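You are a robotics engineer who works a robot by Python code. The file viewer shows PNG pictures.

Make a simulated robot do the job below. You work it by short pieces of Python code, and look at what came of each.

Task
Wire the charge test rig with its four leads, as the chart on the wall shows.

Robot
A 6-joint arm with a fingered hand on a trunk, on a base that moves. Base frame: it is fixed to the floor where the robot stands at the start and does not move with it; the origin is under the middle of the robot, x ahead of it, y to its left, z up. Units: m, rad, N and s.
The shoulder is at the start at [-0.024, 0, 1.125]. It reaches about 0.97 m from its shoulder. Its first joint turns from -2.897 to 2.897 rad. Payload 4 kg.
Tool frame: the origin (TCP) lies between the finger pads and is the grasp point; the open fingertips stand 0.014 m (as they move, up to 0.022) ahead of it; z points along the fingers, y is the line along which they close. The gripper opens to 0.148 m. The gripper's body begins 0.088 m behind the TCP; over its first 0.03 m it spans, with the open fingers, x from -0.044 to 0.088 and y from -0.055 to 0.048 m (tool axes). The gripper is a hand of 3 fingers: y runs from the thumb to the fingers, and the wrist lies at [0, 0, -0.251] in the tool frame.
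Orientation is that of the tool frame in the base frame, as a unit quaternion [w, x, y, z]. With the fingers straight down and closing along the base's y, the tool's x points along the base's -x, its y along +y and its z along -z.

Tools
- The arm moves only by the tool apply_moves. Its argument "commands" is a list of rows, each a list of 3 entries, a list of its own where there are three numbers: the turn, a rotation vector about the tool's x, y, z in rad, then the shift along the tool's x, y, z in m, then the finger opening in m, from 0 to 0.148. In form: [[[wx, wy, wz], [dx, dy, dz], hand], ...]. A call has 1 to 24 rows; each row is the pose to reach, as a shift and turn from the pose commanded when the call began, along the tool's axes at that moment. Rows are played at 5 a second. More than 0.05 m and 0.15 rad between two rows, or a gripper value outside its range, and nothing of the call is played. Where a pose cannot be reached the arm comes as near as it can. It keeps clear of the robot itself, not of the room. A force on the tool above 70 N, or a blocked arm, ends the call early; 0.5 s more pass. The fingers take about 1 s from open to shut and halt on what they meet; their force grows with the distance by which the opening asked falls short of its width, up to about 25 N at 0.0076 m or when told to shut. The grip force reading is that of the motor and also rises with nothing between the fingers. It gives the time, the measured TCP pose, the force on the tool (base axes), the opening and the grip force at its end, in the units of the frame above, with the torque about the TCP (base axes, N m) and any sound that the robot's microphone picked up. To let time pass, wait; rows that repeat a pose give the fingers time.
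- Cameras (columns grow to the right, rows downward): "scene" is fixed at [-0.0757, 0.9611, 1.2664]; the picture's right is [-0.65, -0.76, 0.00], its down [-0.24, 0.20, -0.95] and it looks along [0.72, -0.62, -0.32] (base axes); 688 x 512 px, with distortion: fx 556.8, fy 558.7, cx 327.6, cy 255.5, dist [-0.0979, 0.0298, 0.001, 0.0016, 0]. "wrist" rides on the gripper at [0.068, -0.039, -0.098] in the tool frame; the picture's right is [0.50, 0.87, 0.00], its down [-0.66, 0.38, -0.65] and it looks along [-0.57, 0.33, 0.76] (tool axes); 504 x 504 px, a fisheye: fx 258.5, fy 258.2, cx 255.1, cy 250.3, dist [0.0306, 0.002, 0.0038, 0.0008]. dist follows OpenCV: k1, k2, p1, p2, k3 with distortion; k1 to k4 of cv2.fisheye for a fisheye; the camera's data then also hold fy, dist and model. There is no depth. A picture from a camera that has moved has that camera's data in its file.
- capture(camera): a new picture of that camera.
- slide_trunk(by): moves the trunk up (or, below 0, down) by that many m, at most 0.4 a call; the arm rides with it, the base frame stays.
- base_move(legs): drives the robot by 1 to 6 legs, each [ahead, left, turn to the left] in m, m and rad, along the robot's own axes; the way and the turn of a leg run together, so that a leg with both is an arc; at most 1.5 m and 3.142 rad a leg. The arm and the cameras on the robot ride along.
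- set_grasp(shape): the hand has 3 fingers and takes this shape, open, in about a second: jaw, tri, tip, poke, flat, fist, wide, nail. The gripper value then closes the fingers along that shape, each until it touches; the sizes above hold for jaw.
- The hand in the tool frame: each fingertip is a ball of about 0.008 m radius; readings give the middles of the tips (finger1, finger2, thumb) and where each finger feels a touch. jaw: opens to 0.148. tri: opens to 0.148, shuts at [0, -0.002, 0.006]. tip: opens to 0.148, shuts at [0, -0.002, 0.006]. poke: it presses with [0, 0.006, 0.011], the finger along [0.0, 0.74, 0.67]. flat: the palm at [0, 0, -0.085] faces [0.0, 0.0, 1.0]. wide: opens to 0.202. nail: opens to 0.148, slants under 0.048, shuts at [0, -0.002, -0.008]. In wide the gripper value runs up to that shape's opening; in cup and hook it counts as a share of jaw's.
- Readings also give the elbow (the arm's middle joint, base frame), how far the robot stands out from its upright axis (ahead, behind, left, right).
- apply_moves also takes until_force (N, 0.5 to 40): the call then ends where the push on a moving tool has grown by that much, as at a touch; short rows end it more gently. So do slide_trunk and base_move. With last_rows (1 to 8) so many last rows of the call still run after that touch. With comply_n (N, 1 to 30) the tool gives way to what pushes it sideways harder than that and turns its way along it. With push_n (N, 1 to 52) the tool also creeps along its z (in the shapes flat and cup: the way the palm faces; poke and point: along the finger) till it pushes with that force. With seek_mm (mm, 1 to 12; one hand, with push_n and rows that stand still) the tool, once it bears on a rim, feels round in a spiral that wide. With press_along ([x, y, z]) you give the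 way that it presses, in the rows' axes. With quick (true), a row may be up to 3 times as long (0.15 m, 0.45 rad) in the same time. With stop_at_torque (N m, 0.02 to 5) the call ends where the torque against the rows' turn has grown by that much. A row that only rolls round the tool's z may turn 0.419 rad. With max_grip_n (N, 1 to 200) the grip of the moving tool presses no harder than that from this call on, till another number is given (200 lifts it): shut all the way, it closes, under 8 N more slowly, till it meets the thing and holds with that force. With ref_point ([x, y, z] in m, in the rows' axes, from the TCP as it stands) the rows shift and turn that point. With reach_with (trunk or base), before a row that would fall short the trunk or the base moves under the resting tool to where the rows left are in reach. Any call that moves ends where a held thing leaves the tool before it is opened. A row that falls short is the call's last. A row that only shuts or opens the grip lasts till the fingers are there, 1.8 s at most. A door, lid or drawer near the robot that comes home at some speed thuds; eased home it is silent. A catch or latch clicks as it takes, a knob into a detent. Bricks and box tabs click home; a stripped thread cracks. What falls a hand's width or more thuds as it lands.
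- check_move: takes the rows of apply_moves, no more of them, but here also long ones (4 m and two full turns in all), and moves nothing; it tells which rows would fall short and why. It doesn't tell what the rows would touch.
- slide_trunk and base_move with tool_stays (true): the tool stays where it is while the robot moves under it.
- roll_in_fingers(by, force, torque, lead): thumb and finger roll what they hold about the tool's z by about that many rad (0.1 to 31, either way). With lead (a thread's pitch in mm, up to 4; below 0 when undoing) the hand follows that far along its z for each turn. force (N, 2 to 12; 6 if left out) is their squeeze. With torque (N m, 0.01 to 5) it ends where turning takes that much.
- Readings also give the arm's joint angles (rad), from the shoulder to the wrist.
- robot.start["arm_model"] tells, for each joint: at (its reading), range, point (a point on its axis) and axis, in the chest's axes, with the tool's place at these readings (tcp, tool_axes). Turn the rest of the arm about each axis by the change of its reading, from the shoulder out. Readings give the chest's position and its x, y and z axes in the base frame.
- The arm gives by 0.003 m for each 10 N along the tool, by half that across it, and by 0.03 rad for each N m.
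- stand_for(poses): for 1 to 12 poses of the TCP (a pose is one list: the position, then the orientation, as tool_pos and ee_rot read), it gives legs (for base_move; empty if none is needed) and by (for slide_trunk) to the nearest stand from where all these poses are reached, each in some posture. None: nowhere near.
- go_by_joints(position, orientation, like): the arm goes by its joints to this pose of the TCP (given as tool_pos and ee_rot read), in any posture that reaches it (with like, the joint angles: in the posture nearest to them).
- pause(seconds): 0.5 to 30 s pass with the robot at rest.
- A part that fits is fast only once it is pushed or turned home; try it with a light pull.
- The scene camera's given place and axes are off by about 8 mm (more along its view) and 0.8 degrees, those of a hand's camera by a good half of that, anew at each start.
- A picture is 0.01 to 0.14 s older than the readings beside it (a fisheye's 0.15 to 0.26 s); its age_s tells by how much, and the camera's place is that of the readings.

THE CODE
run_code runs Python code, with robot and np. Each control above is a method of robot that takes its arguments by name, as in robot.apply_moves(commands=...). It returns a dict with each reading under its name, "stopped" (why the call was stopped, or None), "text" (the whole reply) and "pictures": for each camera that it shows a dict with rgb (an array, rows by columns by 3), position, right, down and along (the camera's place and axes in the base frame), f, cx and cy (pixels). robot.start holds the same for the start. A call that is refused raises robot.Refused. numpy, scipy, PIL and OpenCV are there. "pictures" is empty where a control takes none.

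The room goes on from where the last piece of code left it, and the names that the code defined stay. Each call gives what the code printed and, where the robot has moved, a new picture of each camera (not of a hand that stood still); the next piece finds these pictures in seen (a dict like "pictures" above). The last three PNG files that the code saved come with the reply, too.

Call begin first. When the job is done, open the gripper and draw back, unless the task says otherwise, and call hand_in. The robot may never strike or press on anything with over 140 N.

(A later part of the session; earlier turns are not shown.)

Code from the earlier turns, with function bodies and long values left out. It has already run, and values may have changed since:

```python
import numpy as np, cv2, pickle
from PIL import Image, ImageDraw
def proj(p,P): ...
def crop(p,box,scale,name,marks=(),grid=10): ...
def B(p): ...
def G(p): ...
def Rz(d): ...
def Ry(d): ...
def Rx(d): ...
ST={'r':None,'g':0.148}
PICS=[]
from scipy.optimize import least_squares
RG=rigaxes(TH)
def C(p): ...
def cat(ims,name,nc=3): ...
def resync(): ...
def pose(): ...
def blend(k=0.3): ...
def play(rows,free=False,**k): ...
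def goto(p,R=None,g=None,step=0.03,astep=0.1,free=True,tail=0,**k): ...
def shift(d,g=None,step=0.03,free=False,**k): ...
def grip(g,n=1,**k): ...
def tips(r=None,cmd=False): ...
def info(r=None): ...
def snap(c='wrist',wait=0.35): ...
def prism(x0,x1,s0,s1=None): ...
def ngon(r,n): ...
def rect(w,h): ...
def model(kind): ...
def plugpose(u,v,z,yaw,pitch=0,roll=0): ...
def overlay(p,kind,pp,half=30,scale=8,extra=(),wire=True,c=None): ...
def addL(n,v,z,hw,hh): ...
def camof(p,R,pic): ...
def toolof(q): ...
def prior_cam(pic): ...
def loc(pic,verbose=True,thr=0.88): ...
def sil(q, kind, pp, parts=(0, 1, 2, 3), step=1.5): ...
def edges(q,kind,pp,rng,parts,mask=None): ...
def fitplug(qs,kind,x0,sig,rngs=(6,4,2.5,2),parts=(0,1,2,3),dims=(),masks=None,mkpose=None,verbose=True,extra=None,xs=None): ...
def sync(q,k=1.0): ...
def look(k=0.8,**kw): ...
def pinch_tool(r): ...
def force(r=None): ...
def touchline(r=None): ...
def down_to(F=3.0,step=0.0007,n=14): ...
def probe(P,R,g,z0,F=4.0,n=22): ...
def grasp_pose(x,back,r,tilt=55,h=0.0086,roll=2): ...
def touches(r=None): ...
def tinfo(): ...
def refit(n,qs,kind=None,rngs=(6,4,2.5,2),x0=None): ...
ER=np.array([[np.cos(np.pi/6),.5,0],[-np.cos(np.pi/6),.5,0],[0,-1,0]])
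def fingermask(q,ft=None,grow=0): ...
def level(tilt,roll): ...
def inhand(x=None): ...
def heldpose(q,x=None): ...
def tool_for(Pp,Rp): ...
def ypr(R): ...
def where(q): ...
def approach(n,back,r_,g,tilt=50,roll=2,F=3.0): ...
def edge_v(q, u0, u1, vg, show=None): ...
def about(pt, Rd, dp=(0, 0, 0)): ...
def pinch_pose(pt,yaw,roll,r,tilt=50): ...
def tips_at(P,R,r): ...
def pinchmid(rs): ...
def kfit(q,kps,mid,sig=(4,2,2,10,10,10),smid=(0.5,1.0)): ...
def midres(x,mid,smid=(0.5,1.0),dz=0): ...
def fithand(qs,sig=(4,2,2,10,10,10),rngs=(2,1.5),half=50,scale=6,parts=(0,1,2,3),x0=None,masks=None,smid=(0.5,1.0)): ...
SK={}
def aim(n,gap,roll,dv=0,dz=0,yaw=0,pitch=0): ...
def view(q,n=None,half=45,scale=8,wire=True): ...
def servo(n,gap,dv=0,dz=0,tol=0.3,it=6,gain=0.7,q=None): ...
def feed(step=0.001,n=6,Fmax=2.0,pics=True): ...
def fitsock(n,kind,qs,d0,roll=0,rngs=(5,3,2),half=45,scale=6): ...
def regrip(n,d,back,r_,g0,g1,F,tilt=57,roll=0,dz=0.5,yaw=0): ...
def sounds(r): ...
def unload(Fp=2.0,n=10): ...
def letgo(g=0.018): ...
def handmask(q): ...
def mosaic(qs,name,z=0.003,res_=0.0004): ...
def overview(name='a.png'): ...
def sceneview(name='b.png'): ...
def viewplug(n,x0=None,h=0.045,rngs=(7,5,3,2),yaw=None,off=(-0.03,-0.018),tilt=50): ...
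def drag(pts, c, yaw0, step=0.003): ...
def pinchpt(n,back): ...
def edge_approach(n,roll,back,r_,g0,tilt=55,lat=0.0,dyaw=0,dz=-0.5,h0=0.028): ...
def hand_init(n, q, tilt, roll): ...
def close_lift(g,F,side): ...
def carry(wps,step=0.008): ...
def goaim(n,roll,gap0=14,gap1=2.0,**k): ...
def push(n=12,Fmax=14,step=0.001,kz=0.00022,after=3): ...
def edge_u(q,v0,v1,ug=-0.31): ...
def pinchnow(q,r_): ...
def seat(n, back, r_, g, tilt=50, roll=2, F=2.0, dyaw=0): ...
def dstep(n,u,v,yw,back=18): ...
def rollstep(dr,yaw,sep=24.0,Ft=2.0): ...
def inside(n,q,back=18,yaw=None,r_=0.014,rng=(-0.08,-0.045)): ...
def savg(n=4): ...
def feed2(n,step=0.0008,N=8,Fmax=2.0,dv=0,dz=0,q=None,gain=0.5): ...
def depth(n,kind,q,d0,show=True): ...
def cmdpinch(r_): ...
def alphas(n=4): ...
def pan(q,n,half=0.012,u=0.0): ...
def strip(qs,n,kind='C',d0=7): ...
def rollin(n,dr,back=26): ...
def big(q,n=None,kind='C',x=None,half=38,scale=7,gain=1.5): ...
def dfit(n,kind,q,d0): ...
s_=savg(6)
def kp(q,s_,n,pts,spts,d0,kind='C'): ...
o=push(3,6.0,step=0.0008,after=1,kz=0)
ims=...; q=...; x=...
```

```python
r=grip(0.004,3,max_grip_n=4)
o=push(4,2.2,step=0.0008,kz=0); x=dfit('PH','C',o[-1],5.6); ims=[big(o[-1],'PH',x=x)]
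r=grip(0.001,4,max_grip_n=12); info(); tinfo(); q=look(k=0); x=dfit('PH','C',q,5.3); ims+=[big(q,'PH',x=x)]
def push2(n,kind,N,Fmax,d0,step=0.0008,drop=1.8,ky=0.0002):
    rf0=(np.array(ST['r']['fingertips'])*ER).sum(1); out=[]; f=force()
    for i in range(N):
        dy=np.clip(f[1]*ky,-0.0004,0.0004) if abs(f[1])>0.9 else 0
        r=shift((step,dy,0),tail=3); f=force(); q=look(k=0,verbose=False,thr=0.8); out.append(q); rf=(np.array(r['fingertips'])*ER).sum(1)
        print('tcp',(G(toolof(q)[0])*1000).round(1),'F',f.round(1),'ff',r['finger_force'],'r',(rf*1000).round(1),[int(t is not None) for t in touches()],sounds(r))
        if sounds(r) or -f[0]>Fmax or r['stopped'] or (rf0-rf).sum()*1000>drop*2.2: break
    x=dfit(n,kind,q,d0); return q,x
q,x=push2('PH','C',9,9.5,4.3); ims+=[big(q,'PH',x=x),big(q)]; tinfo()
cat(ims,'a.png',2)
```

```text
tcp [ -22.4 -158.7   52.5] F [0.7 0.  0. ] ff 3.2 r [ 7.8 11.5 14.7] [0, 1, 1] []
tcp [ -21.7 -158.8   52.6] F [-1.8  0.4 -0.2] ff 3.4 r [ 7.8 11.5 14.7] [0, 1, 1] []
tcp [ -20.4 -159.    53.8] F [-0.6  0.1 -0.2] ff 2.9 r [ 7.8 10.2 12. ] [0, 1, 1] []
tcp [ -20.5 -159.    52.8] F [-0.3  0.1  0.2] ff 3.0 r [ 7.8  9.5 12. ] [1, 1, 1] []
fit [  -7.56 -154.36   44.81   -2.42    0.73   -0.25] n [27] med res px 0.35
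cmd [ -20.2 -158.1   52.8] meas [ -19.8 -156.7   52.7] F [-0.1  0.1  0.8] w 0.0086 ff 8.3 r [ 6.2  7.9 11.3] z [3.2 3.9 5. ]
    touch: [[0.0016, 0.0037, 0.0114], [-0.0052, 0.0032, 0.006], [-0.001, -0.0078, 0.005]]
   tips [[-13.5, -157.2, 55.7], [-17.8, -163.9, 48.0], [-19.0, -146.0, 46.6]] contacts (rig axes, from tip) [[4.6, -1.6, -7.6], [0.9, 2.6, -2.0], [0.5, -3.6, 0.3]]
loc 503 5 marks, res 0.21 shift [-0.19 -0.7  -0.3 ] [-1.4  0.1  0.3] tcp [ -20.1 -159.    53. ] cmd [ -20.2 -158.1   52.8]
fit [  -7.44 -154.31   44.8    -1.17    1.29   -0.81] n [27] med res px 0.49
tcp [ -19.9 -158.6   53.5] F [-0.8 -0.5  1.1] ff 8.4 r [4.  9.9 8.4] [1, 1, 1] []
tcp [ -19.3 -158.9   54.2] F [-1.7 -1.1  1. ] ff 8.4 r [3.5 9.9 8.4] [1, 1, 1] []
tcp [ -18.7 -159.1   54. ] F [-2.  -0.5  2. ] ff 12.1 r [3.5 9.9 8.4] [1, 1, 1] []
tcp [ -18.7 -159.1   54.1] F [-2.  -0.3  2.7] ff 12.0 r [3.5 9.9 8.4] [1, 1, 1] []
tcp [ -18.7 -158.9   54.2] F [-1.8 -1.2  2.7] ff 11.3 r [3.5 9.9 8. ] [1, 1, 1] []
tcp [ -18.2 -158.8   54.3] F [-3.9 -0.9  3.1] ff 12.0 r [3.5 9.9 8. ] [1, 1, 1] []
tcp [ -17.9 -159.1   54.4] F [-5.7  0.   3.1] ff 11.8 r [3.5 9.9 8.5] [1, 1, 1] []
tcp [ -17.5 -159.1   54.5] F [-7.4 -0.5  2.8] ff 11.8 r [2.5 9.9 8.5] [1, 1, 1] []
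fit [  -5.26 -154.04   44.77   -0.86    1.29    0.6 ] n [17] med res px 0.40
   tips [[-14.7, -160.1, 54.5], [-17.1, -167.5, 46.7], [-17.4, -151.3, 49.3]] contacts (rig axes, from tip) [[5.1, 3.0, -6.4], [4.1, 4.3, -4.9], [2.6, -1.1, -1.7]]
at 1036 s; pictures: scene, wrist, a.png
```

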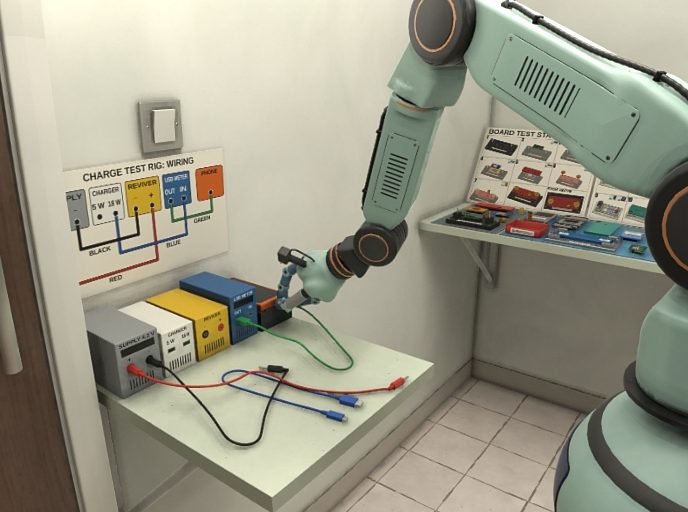

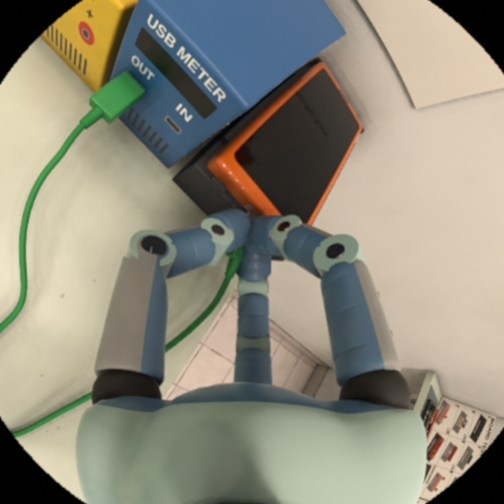

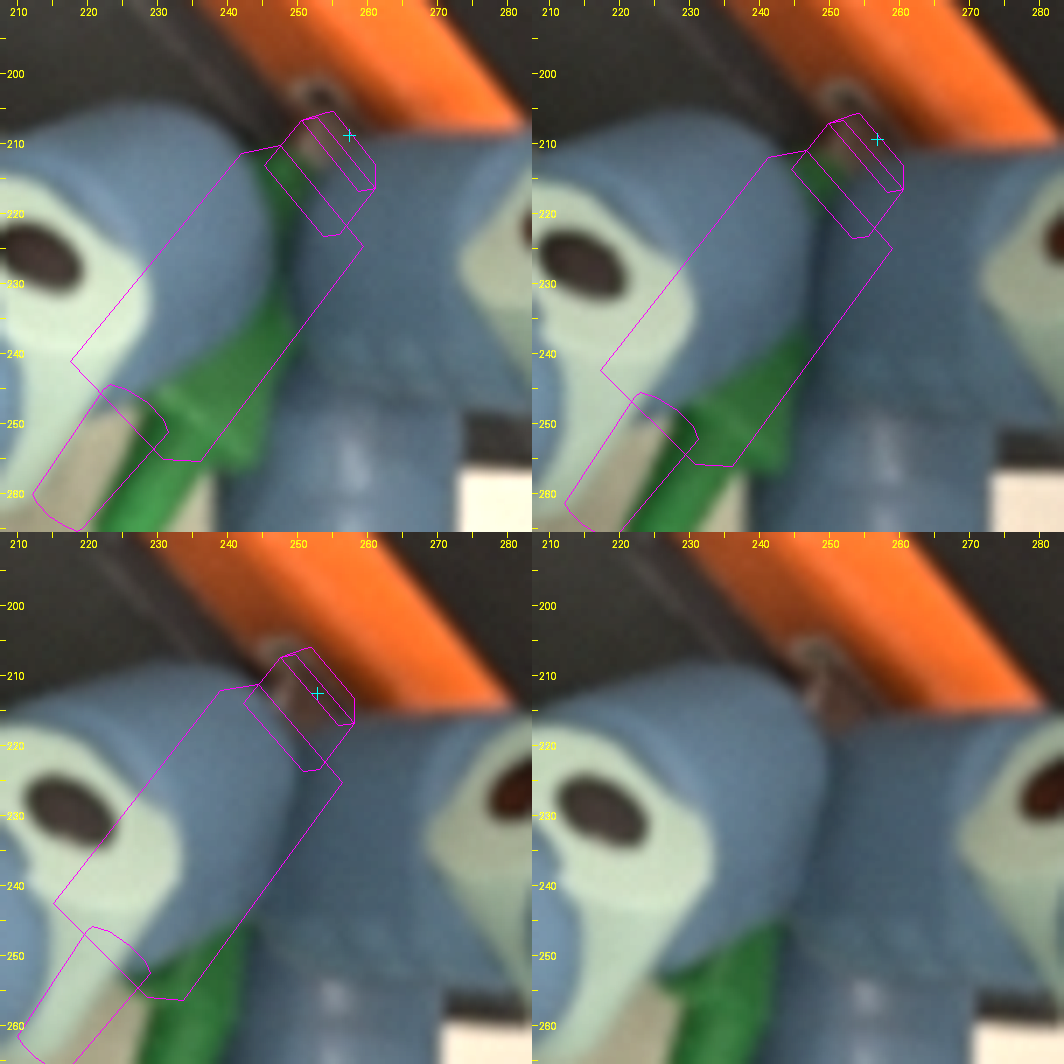

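```python
s0=savg(4)
r=shift((-0.0035,0,0),step=0.001,tail=2); info(); tinfo()
r=grip(0.001,3,max_grip_n=5); alphas(3); tinfo(); q=look(k=0); s_=savg(4)
i1=crop(s0,(262,285,312,335),12,None); i2=crop(s_,(262,285,312,335),12,None); i3=crop(q,(200,195,300,295),6,None)
cat([np.array(i1),np.array(i2),np.clip(np.array(i3)*1.4,0,255).astype(np.uint8)],'a.png',3)
```

```text
cmd [ -17.3 -158.8   52.8] meas [ -18.4 -159.1   53.9] F [-2.1 -1.6  2.6] w 0.0081 ff 11.2 r [ 3.1 10.   8.5] z [1.8 4.6 3.9]
    touch: [[0.0008, -0.0023, 0.0097], [-0.0083, 0.0018, 0.012], [-0.0008, -0.0064, 0.0065]]
   tips [[-15.3, -160.6, 54.8], [-17.5, -167.3, 46.6], [-17.8, -151.1, 49.2]] contacts (rig axes, from tip) [[4.4, 4.5, -6.8], [4.7, 4.1, -5.7], [2.3, -2.0, -1.5]]
   contacts [[nan, nan, nan], [1.9, 4.1, -4.0], [1.5, -3.8, 0.4]] right up -44 thumb down -6 F [-1.9 -0.2  0.5]
   tips [[-12.9, -157.1, 56.2], [-14.9, -166.1, 49.0], [-16.4, -147.6, 48.6]] contacts (rig axes, from tip) [None, [1.4, 4.0, -3.7], [1.8, -3.3, 0.2]]
loc 516 5 marks, res 0.20 shift [-0.23  0.37 -0.34] [-0.5 -0.6  0.1] tcp [ -17.5 -158.3   53.7] cmd [ -17.3 -158.8   52.8]
at 1040 s; pictures: scene, wrist, a.png
```

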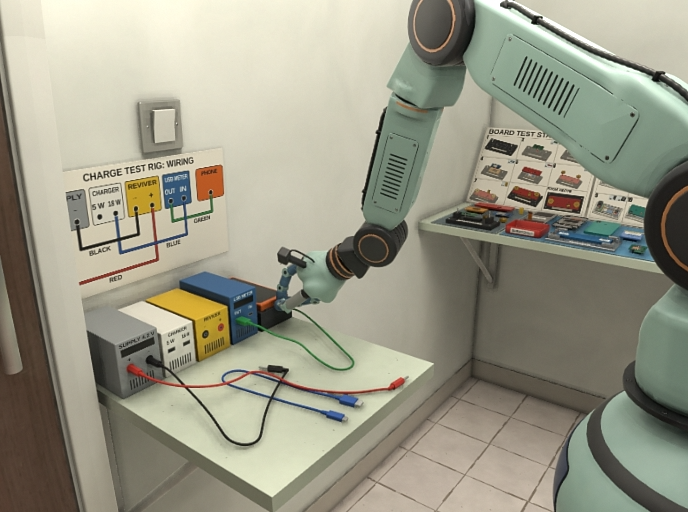

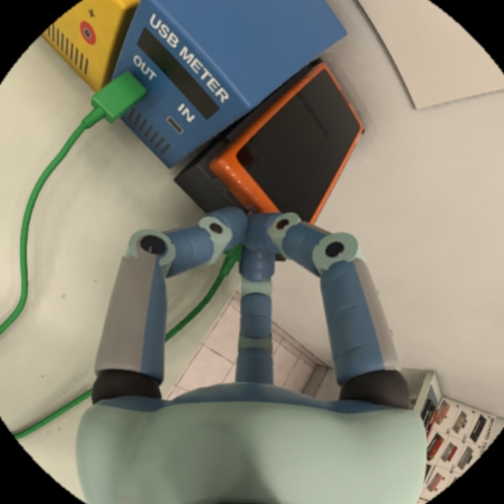

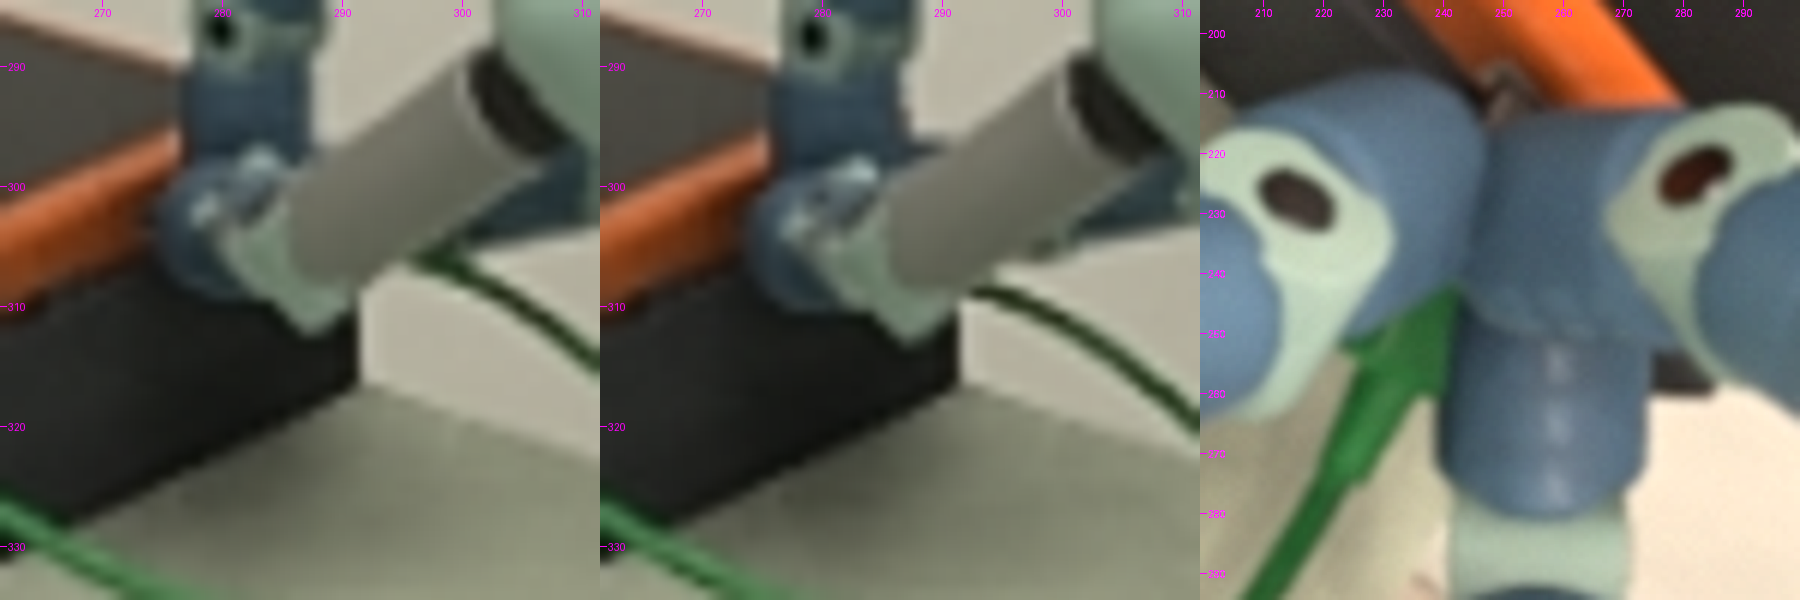

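```python
W=[p for p in PICS if p['cam']=='wrist' and 496<=p['id']<=516]
ims=[]
for p in W[:15]:
    im=crop(p,(205,192,285,282),4,None,grid=0); d=ImageDraw.Draw(im); r_=p['r']; d.text((3,3),'%d r %s'%(p['id'],((np.array(r_['fingertips'])*ER).sum(1)*1000).round(1)),fill=(255,255,0))
    ims.append(np.clip(np.array(im)*1.5,0,255).astype(np.uint8))
    t=touches(r_); f=np.array(r_['fingertips']); R=pose()[1]
    print(p['id'],[None if a is None else (((a-b)@R.T@RG)*1000).round(1).tolist() for a,b in zip(t,f)])
cat(ims,'a.png',5)
```

```text
496 [None, [0.3, 5.9, -0.0], [0.3, -4.1, -0.7]]
497 [None, [-0.6, 8.1, -0.1], [-0.2, -4.7, -1.2]]
498 [None, [-0.6, 8.0, -0.1], [1.0, -5.3, -0.2]]
499 [None, [-0.6, 6.0, -0.1], [0.3, -5.4, -0.5]]
500 [None, [-0.2, 5.9, 1.4], [0.4, -4.6, -0.2]]
501 [None, [-0.4, 6.3, 2.4], [0.7, -2.7, -0.4]]
502 [[-1.0, -0.7, -7.1], [-0.4, 4.5, 0.8], [0.9, -2.7, -0.7]]
503 [[4.6, -1.6, -7.6], [0.9, 2.6, -2.0], [0.5, -3.6, 0.3]]
504 [[5.0, 4.2, -5.6], [6.1, 4.0, -4.7], [0.5, -1.2, -1.2]]
505 [[5.4, 5.0, -6.6], [4.5, 4.3, -4.6], [0.2, -3.0, -1.0]]
506 [[5.6, 6.0, -7.3], [3.8, 4.9, -5.6], [0.8, -2.7, -0.8]]
507 [[5.7, 6.1, -8.2], [3.4, 5.0, -5.7], [0.4, -2.3, -1.4]]
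508 [[6.1, 5.8, -7.6], [4.6, 3.5, -5.0], [1.4, -1.1, -1.6]]
509 [[5.2, 5.0, -6.7], [4.6, 4.5, -5.6], [2.3, -2.6, -1.2]]
510 [[4.7, 4.5, -6.6], [5.3, 4.3, -5.0], [2.1, -1.7, -1.7]]
at 1040 s; pictures: a.png
```

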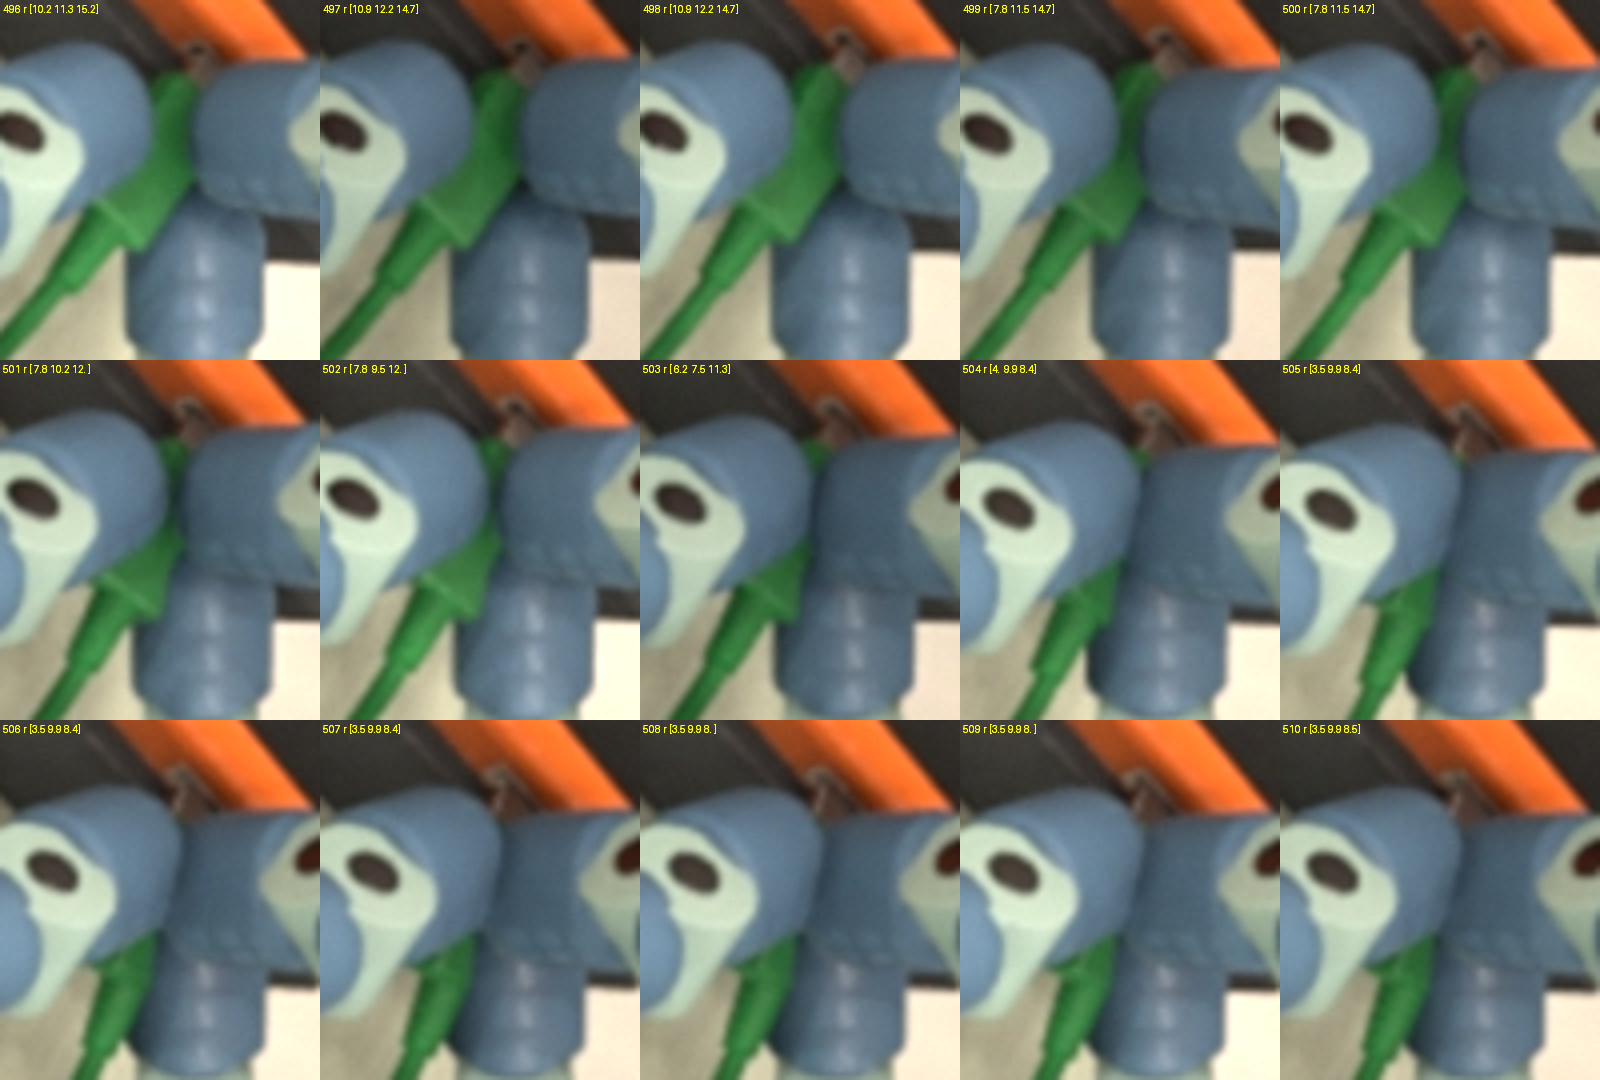

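```python
x=kp(q,s_,'PH',[((-33.2,0,0),(224.5,273.5)),((-23.1,-5.4,0),(239.5,259))],[],5.5)
x2=fitplug([q],'C',x,[1,1,1,4,4,15],rngs=(3,2,1.5),parts=(0,3))
ims=[np.clip(overlay(q,'C',plugpose(*xx),half=45,scale=6,c=np.array([243,242.]),extra=[B(SK['PH'])])*1.5,0,255).astype(np.uint8) for xx in (x,x2)]
ims.append(overlay(s_,'C',plugpose(*x2),half=18,scale=15))
cat(ims,'a.png',3)
```

```text
gap,yaw,pitch,roll [ 4.8 15.1 10.7  8.2] [ 0.7 -1.8 -0.5  2.  -0.2  1.5  1.1  0.8]
fit [  -5.31 -155.4    43.69   13.89   10.41   13.41] n [39] med res px 0.31
at 1040 s; pictures: a.png
```

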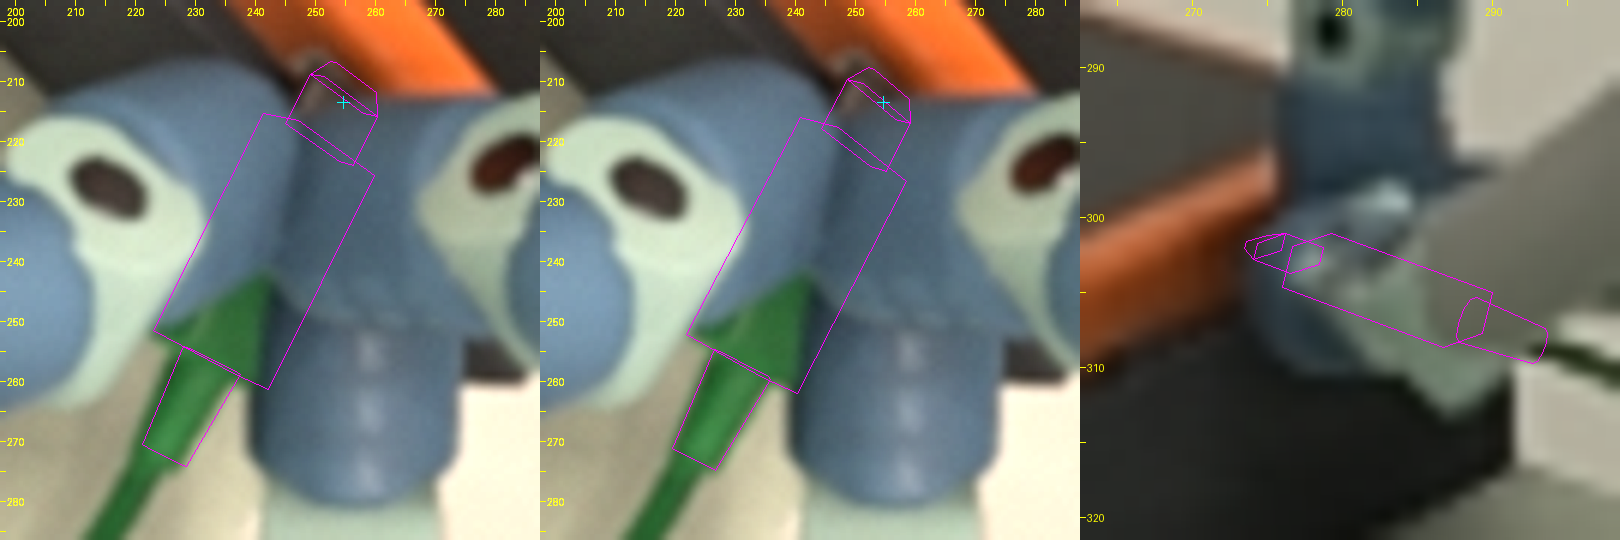

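```python
r=grip(0.001,2,max_grip_n=3)
r=shift((0.0003,0.0025,0),step=0.001,tail=2); info(); tinfo(); q0=look(k=0)
r=grip(0.017,3); info(); tinfo(); q=look(k=0); s_=savg(4)
i1=crop(q0,(195,195,295,295),6,None); i3=crop(q,(195,195,295,295),6,None); i2=crop(s_,(262,285,312,335),12,None)
cat([np.clip(np.array(i)*1.4,0,255).astype(np.uint8) for i in (i1,i3,i2)],'a.png',3)
```

```text
cmd [ -17.  -156.3   52.8] meas [ -17.9 -155.    52.8] F [ 0.2  0.1 -0.2] w 0.0068 ff 3.1 r [ 5.7 10.6 10.5] z [4.8 5.5 5. ]
    touch: [-, [-0.0079, 0.0009, 0.0121], [-0.0058, -0.0103, 0.0149]]
   tips [[-10.7, -154.2, 54.4], [-15.9, -164.0, 45.2], [-17.3, -145.3, 46.4]] contacts (rig axes, from tip) [None, [3.7, 5.9, -5.5], [5.2, -1.6, -9.8]]
loc 521 6 marks, res 0.28 shift [ 0.17 -0.67 -0.43] [-0.1 -0.9 -0.4] tcp [ -18.  -157.    53.5] cmd [ -17.  -156.3   52.8]
cmd [ -17.  -156.3   52.8] meas [ -18.  -155.    52.8] F [-0.1 -0.1  0.3] w 0.016 ff 0.0 r [15.7 15.6 16.2] z [6.  6.4 6.2]
   tips [[-3.7, -156.9, 61.4], [-18.4, -166.4, 40.4], [-17.3, -139.4, 45.2]] contacts (rig axes, from tip) [None, None, None]
loc 522 6 marks, res 0.28 shift [ 0.18 -0.65 -0.46] [ 0.  -0.9 -0.2] tcp [ -18.  -157.    53.5] cmd [ -17.  -156.3   52.8]
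at 1043 s; pictures: scene, wrist, a.png
```

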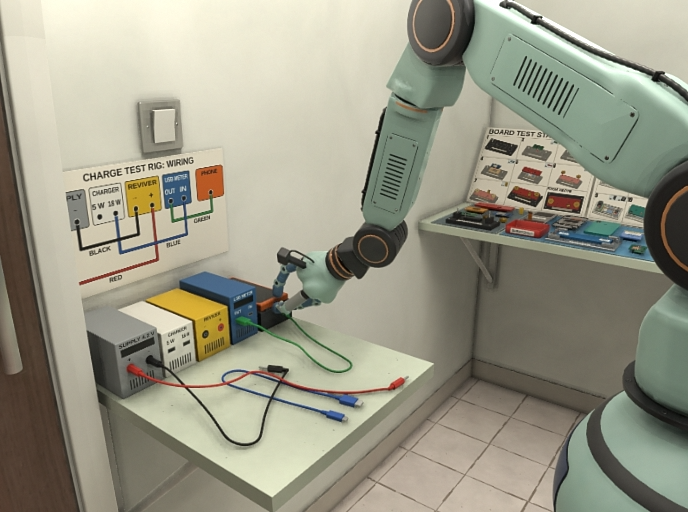

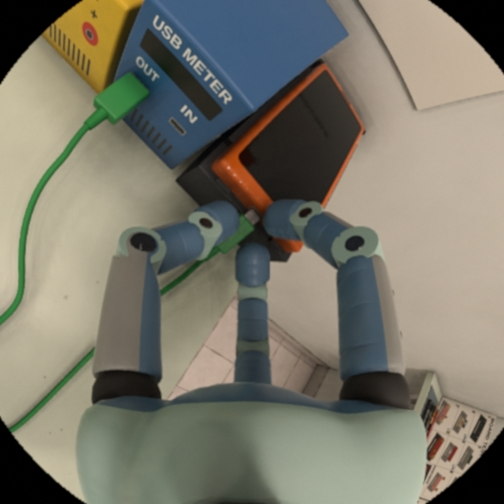

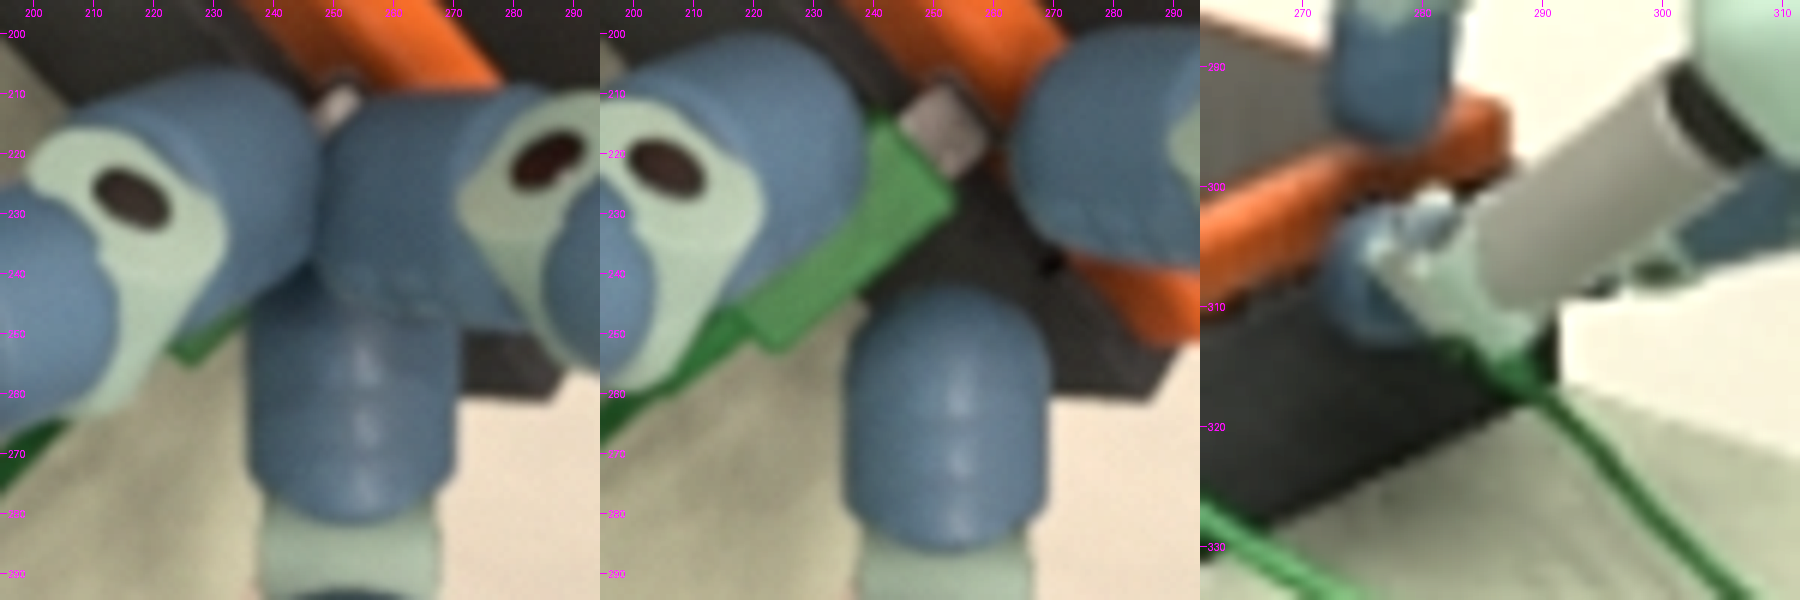

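```python
x=kp(q,s_,'PH',[((0,-5.4,2.7),(253.3,228.5)),((0,5.4,2.7),(241.5,214)),((-23.1,-5.4,2.7),(224,252.7)),((7.4,-3.7,0.7),(259,217.5)),((7.4,3.7,0.7),(251.8,208.7))],[((-33.2,0,0),(289,317))],6.5)
x2=fitplug([q],'C',x,[1,1,1,4,4,8],rngs=(2,1.5),parts=(0,1,3))
ims=[np.clip(overlay(q,'C',plugpose(*xx),half=45,scale=6,c=np.array([235,235.]),extra=[B(SK['PH'])])*1.3,0,255).astype(np.uint8) for xx in (x,x2)]
ims.append(overlay(s_,'C',plugpose(*x2),half=18,scale=15))
cat(ims,'a.png',3); print(x.round(1))
```

```text
gap,yaw,pitch,roll [  6.7   0.7  35.3 -29. ] [-0.5  0.5 -0.9  0.8 -1.7  3.1  4.7  1.5  2.7 -0.4 -1.2  0.9  0.1  0.1  3.5 -2.9]
fit [  -5.43 -153.72   40.91    0.26   34.77  -37.05] n [49] med res px 0.17
[  -5.5 -154.3   40.9    0.7   35.3  -29. ]
at 1043 s; pictures: a.png
```

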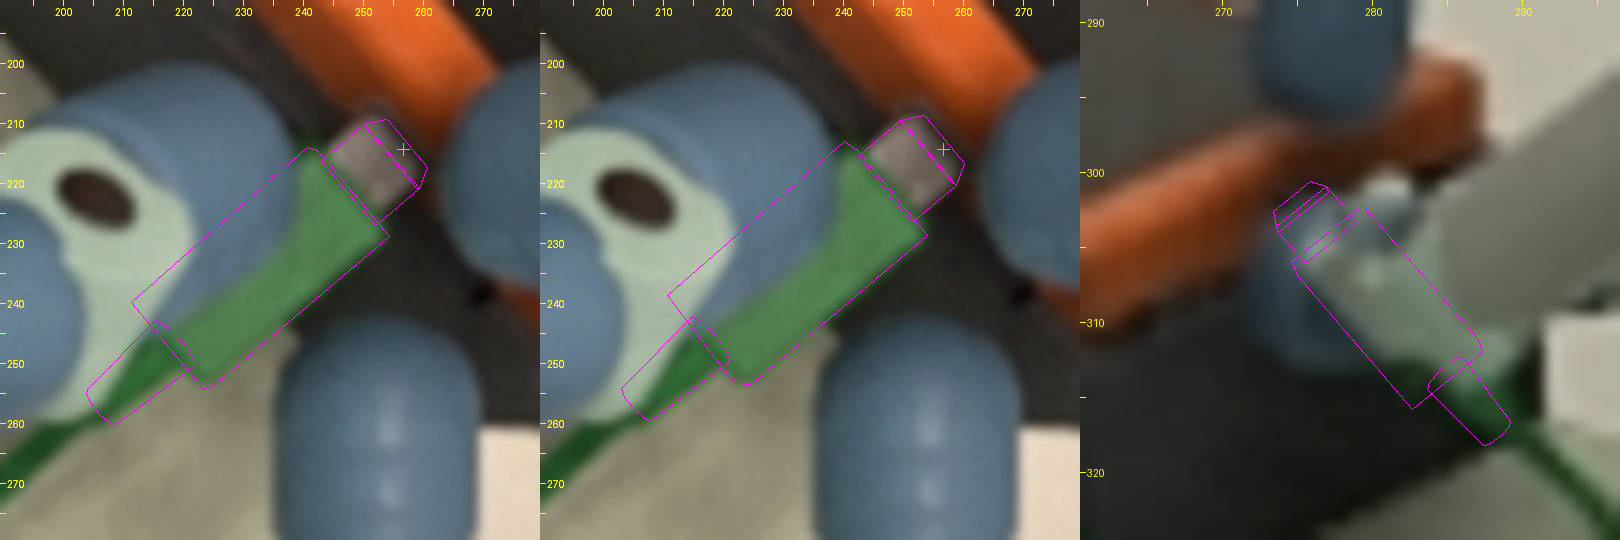

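```python
qh=q; sh=s_; xh=x2
r=grip(0.024,2)
P,R=pinch_pose((-38,-160,42),0,2,0.014,tilt=68)
r=goto(P,R,step=0.006,astep=0.07,tail=2,free=False); info(); q=look(k=0.7); s_=savg(3)
x3=fitplug([qh,q],'C',[-5.5,-154,41,0,33,-10],[1.5,1,1.5,5,6,20],rngs=(4,3,2,1.5),parts=(0,1,3))
ims=[np.clip(overlay(qq,'C',plugpose(*x3),half=45,scale=6,extra=[B(SK['PH'])])*1.3,0,255).astype(np.uint8) for qq in (qh,q)]
ims.append(overlay(s_,'C',plugpose(*x3),half=18,scale=15)); ims.append(np.clip(overlay(q,'C',plugpose(*x3),half=45,scale=6,wire=False)*1.3,0,255).astype(np.uint8))
cat(ims,'a.png',2)
```

```text
cmd [ -40.9 -160.3   50.7] meas [ -41.5 -161.4   49.9] F [-0.5 -0.   0. ] w 0.0233 ff 0.0 r [19.3 19.9 19.9] z [6.1 5.9 6.7]
loc 527 4 marks, res 0.31 shift [-0.51 -0.49  0.76] [ 0.1 -0.3  0.3] tcp [ -41.5 -162.3   51.3] cmd [ -40.9 -160.3   50.7]
fit [  -5.35 -153.68   41.26   -0.06   33.23  -15.71] n [53, 49] med res px 0.29
at 1045 s; pictures: scene, wrist, a.png
```

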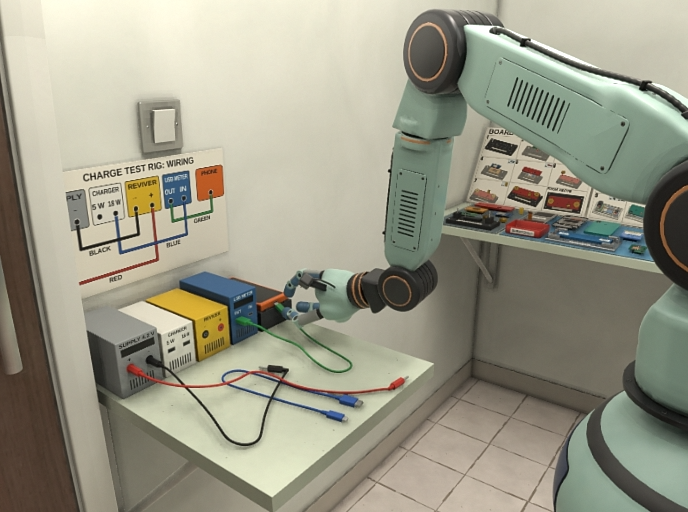

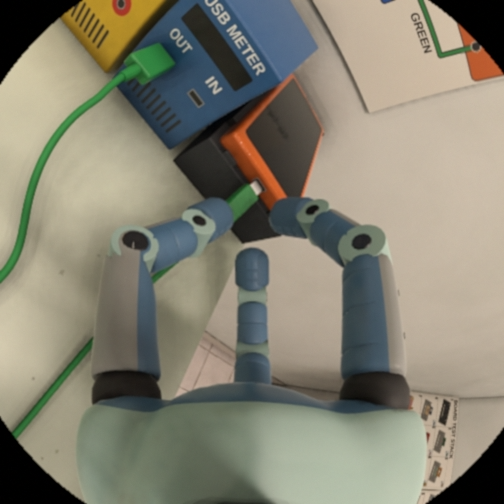

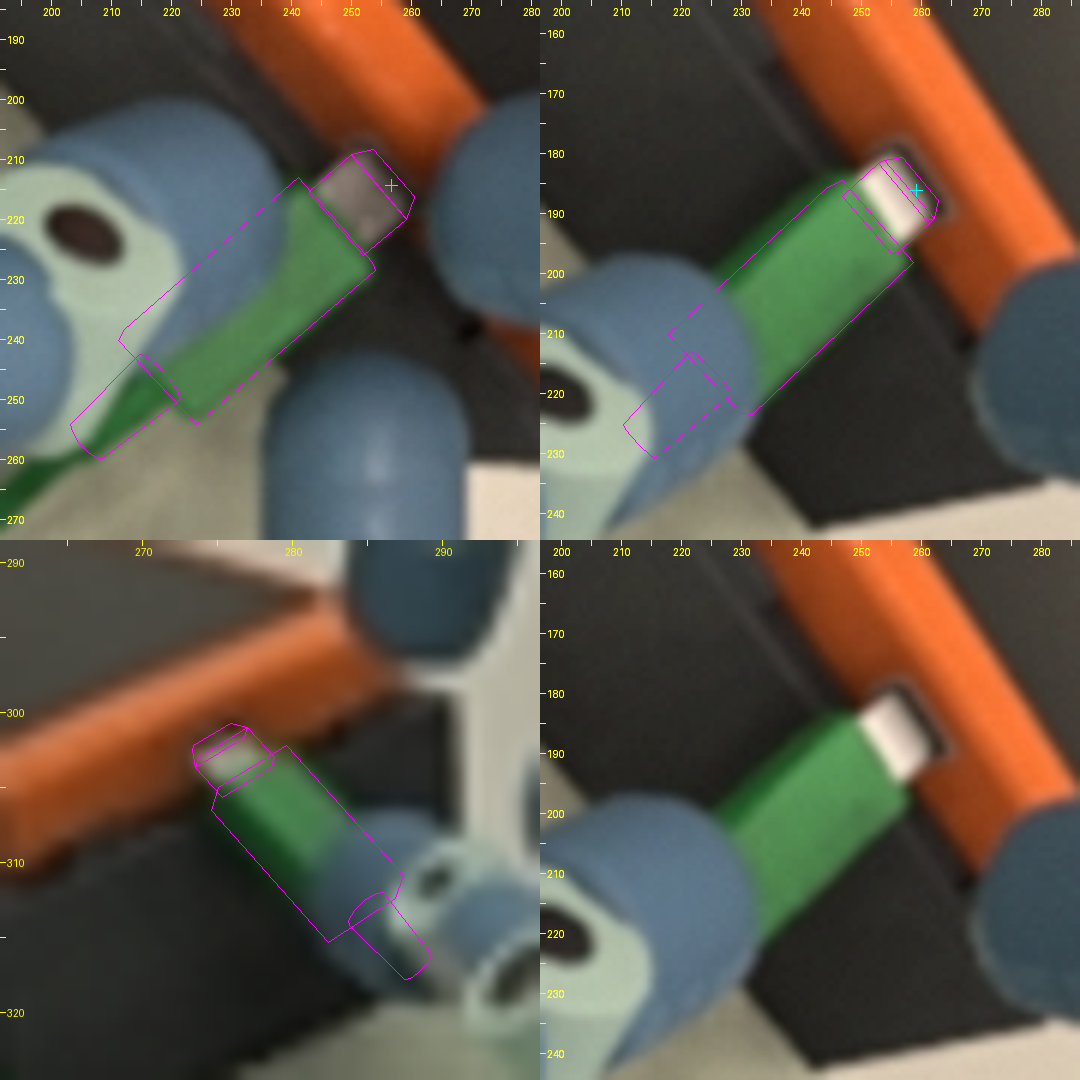

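```python
x3=fitplug([qh,q],'C',[-5.5,-153.4,41,-1,33,0],[1.5,1,1.5,5,6,0.5],rngs=(3,2,1.5),parts=(0,1,3))
def onaxis(x,back,up=0): P,R=plugpose(*x); return G(P+R@np.array([-back,0,up])/1000)*1000
def tomid(tgt,r_,it=4,tol=0.45):
    for i in range(it):
        q=look(k=0,verbose=False); e=tgt-pinchnow(q,r_); print('   err',e.round(1),'F',force().round(1),[int(t is not None) for t in touches()])
        if np.abs(e).max()<tol or i==it-1: break
        r=shift(e*0.0007,step=0.002,tail=2)
    return q
tgt=onaxis(x3,23.3,-0.5); print(tgt)
P,R=pinch_pose(tgt+[-4,0,5],x3[3],1,0.0135,tilt=73); r=goto(P,R,step=0.004,astep=0.05,tail=2,free=False); q2=look(k=0.7); info()
r=grip(0.019,2)
q2=tomid(tgt,0.0135); info(); tinfo(); s_=savg(3)
x4=fitplug([q2],'C',x3,[1,1,.5,3,1.5,0.5],rngs=(3,2,1.5),parts=(0,1,3))
ims=[np.clip(overlay(q2,'C',plugpose(*xx),half=45,scale=6,extra=[B(tgt/1000)])*1.3,0,255).astype(np.uint8) for xx in (x3,x4)]
ims.append(overlay(s_,'C',plugpose(*x3),half=18,scale=15))
cat(ims,'a.png',3)
```

```text
fit [  -5.73 -153.12   41.94   -1.61   31.04    0.  ] n [56, 46] med res px 0.15
[ -25.4253 -152.5652   29.4946]
loc 531 4 marks, res 0.15 shift [-0.01  0.12 -0.73] [-0.9  0.6 -0.1] tcp [ -32.4 -152.    42.8] cmd [ -33.2 -152.6   42.7]
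cmd [ -32.7 -152.2   42.8] meas [ -32.4 -150.2   43.2] F [ 0.3  0.6 -0.2] w 0.0233 ff 0.1 r [19.3 19.9 19.9] z [6.1 5.9 6.7]
   err [ 3.4 -0.2 -5.4] F [ 0.  -0.2 -0. ] [0, 1, 1]
STOPPED stopped in row 5: the held thing left the tool; the commanded pose is now the measured one
   err [ 2.8 -0.4 -2.2] F [-1.  -0.7  0.1] [0, 0, 0]
   err [ 0.7  0.6 -1.1] F [-0.  -0.1  0. ] [0, 0, 0]
   err [ 0.1 -0.  -0.1] F [-0.1  0.4  0. ] [0, 0, 0]
cmd [ -29.1 -152.8   37.5] meas [ -29.2 -151.9   37.2] F [-0.1  0.4  0. ] w 0.0183 ff 0.0 r [17.  17.2 16.4] z [6.1 6.  5.2]
   tips [[-18.4, -152.2, 51.7], [-26.4, -166.9, 27.2], [-26.0, -137.4, 28.4]] contacts (rig axes, from tip) [None, None, None]
fit [  -5.67 -152.59   42.     -3.52   30.93   -0.01] n [61] med res px 0.60
at 1051 s; pictures: scene, wrist, a.png
```

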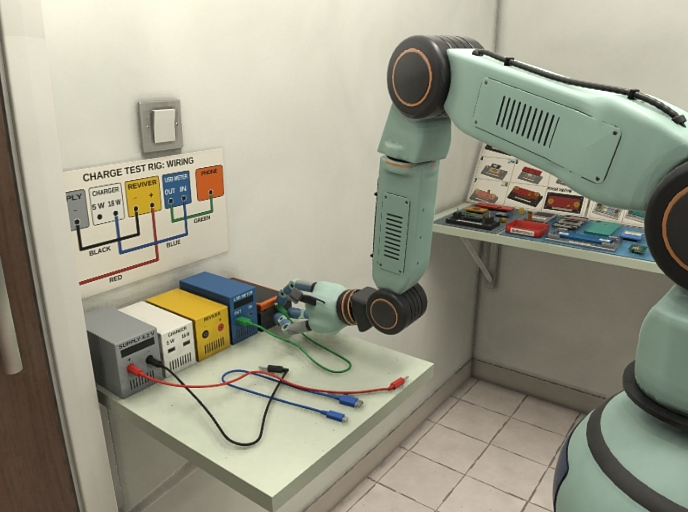

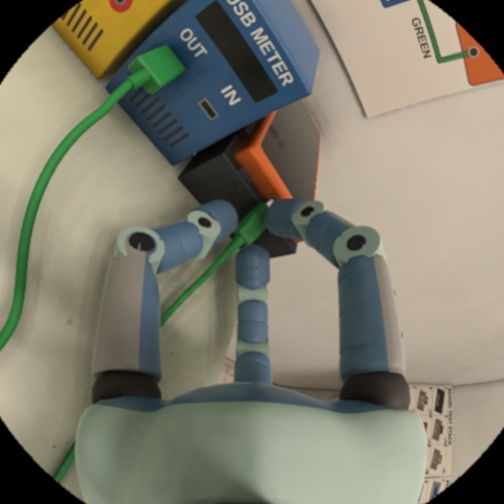

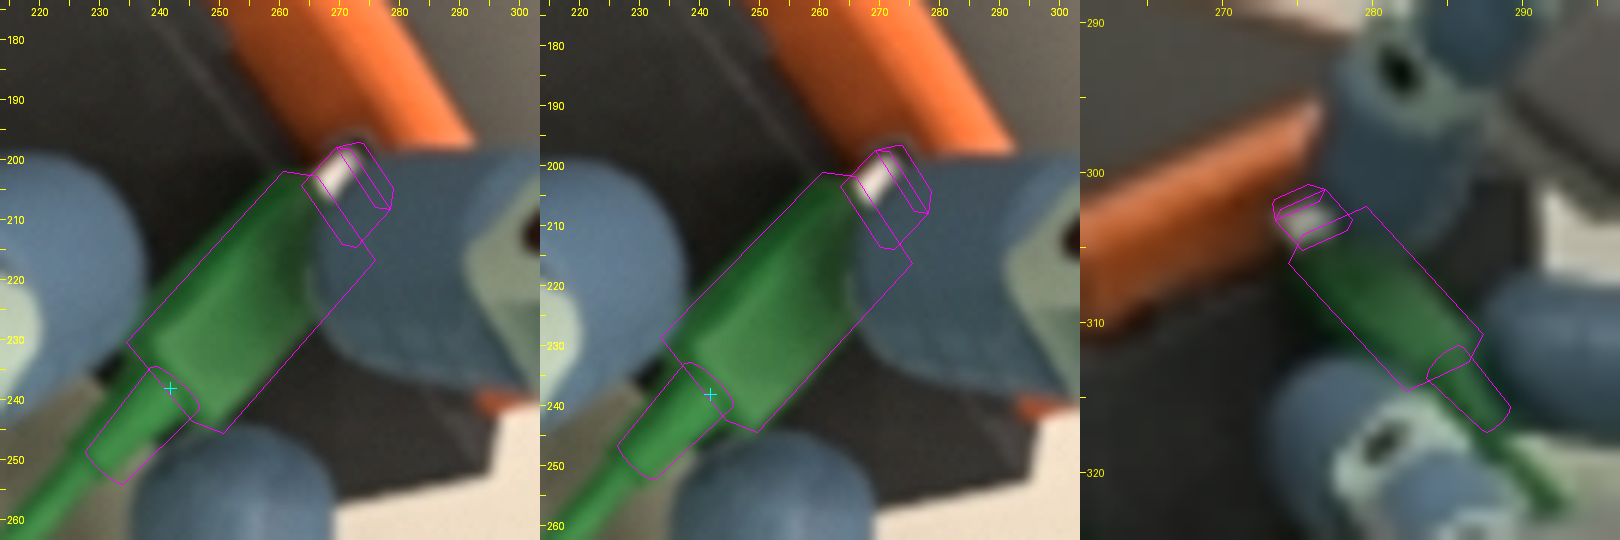

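```python
mk=np.zeros((512,688),np.uint8)
x4=fitplug([q2],'C',[-5.6,-153.2,41.2,-1.5,34,0],[.7,.7,1,3,4,0.5],rngs=(4,3,2,1.5),parts=(0,1,3))
x5=kp(q2,s_,'PH',[((-33.2,0,0),(227.8,249.5)),((-23.1,-5.4,2.7),(249.3,244.7)),((-23.1,5.4,2.7),(238.5,229.5))],[((-33.2,0,0),(287.2,317.2))],6.5)
ims=[np.clip(overlay(q2,'C',plugpose(*xx),half=45,scale=6,extra=[B(tgt/1000)])*1.3,0,255).astype(np.uint8) for xx in (x4,x5)]
ims+=[np.clip(overlay(s_,'C',plugpose(*xx),half=18,scale=15)*1.4,0,255).astype(np.uint8) for xx in (x4,x5)]
print(onaxis(x4,23.3),onaxis(x5,23.3),pinchnow(q2,0.0135))
cat(ims,'a.png',2)
```

```text
fit [  -5.69 -152.78   41.46   -2.78   32.27   -0.01] n [59] med res px 0.61
gap,yaw,pitch,roll [ 7.1 -8.  28.1 -1.1] [ 1.  -0.5 -1.1 -0.2 -0.5  0.3  1.  -1.4  0.2 -0.8  2.8 -0.1]
[ -25.3622 -151.8293   29.0224] [ -26.5977 -150.4644   30.4793] [ -25.5207 -152.5464   29.6127]
at 1051 s; pictures: a.png
```

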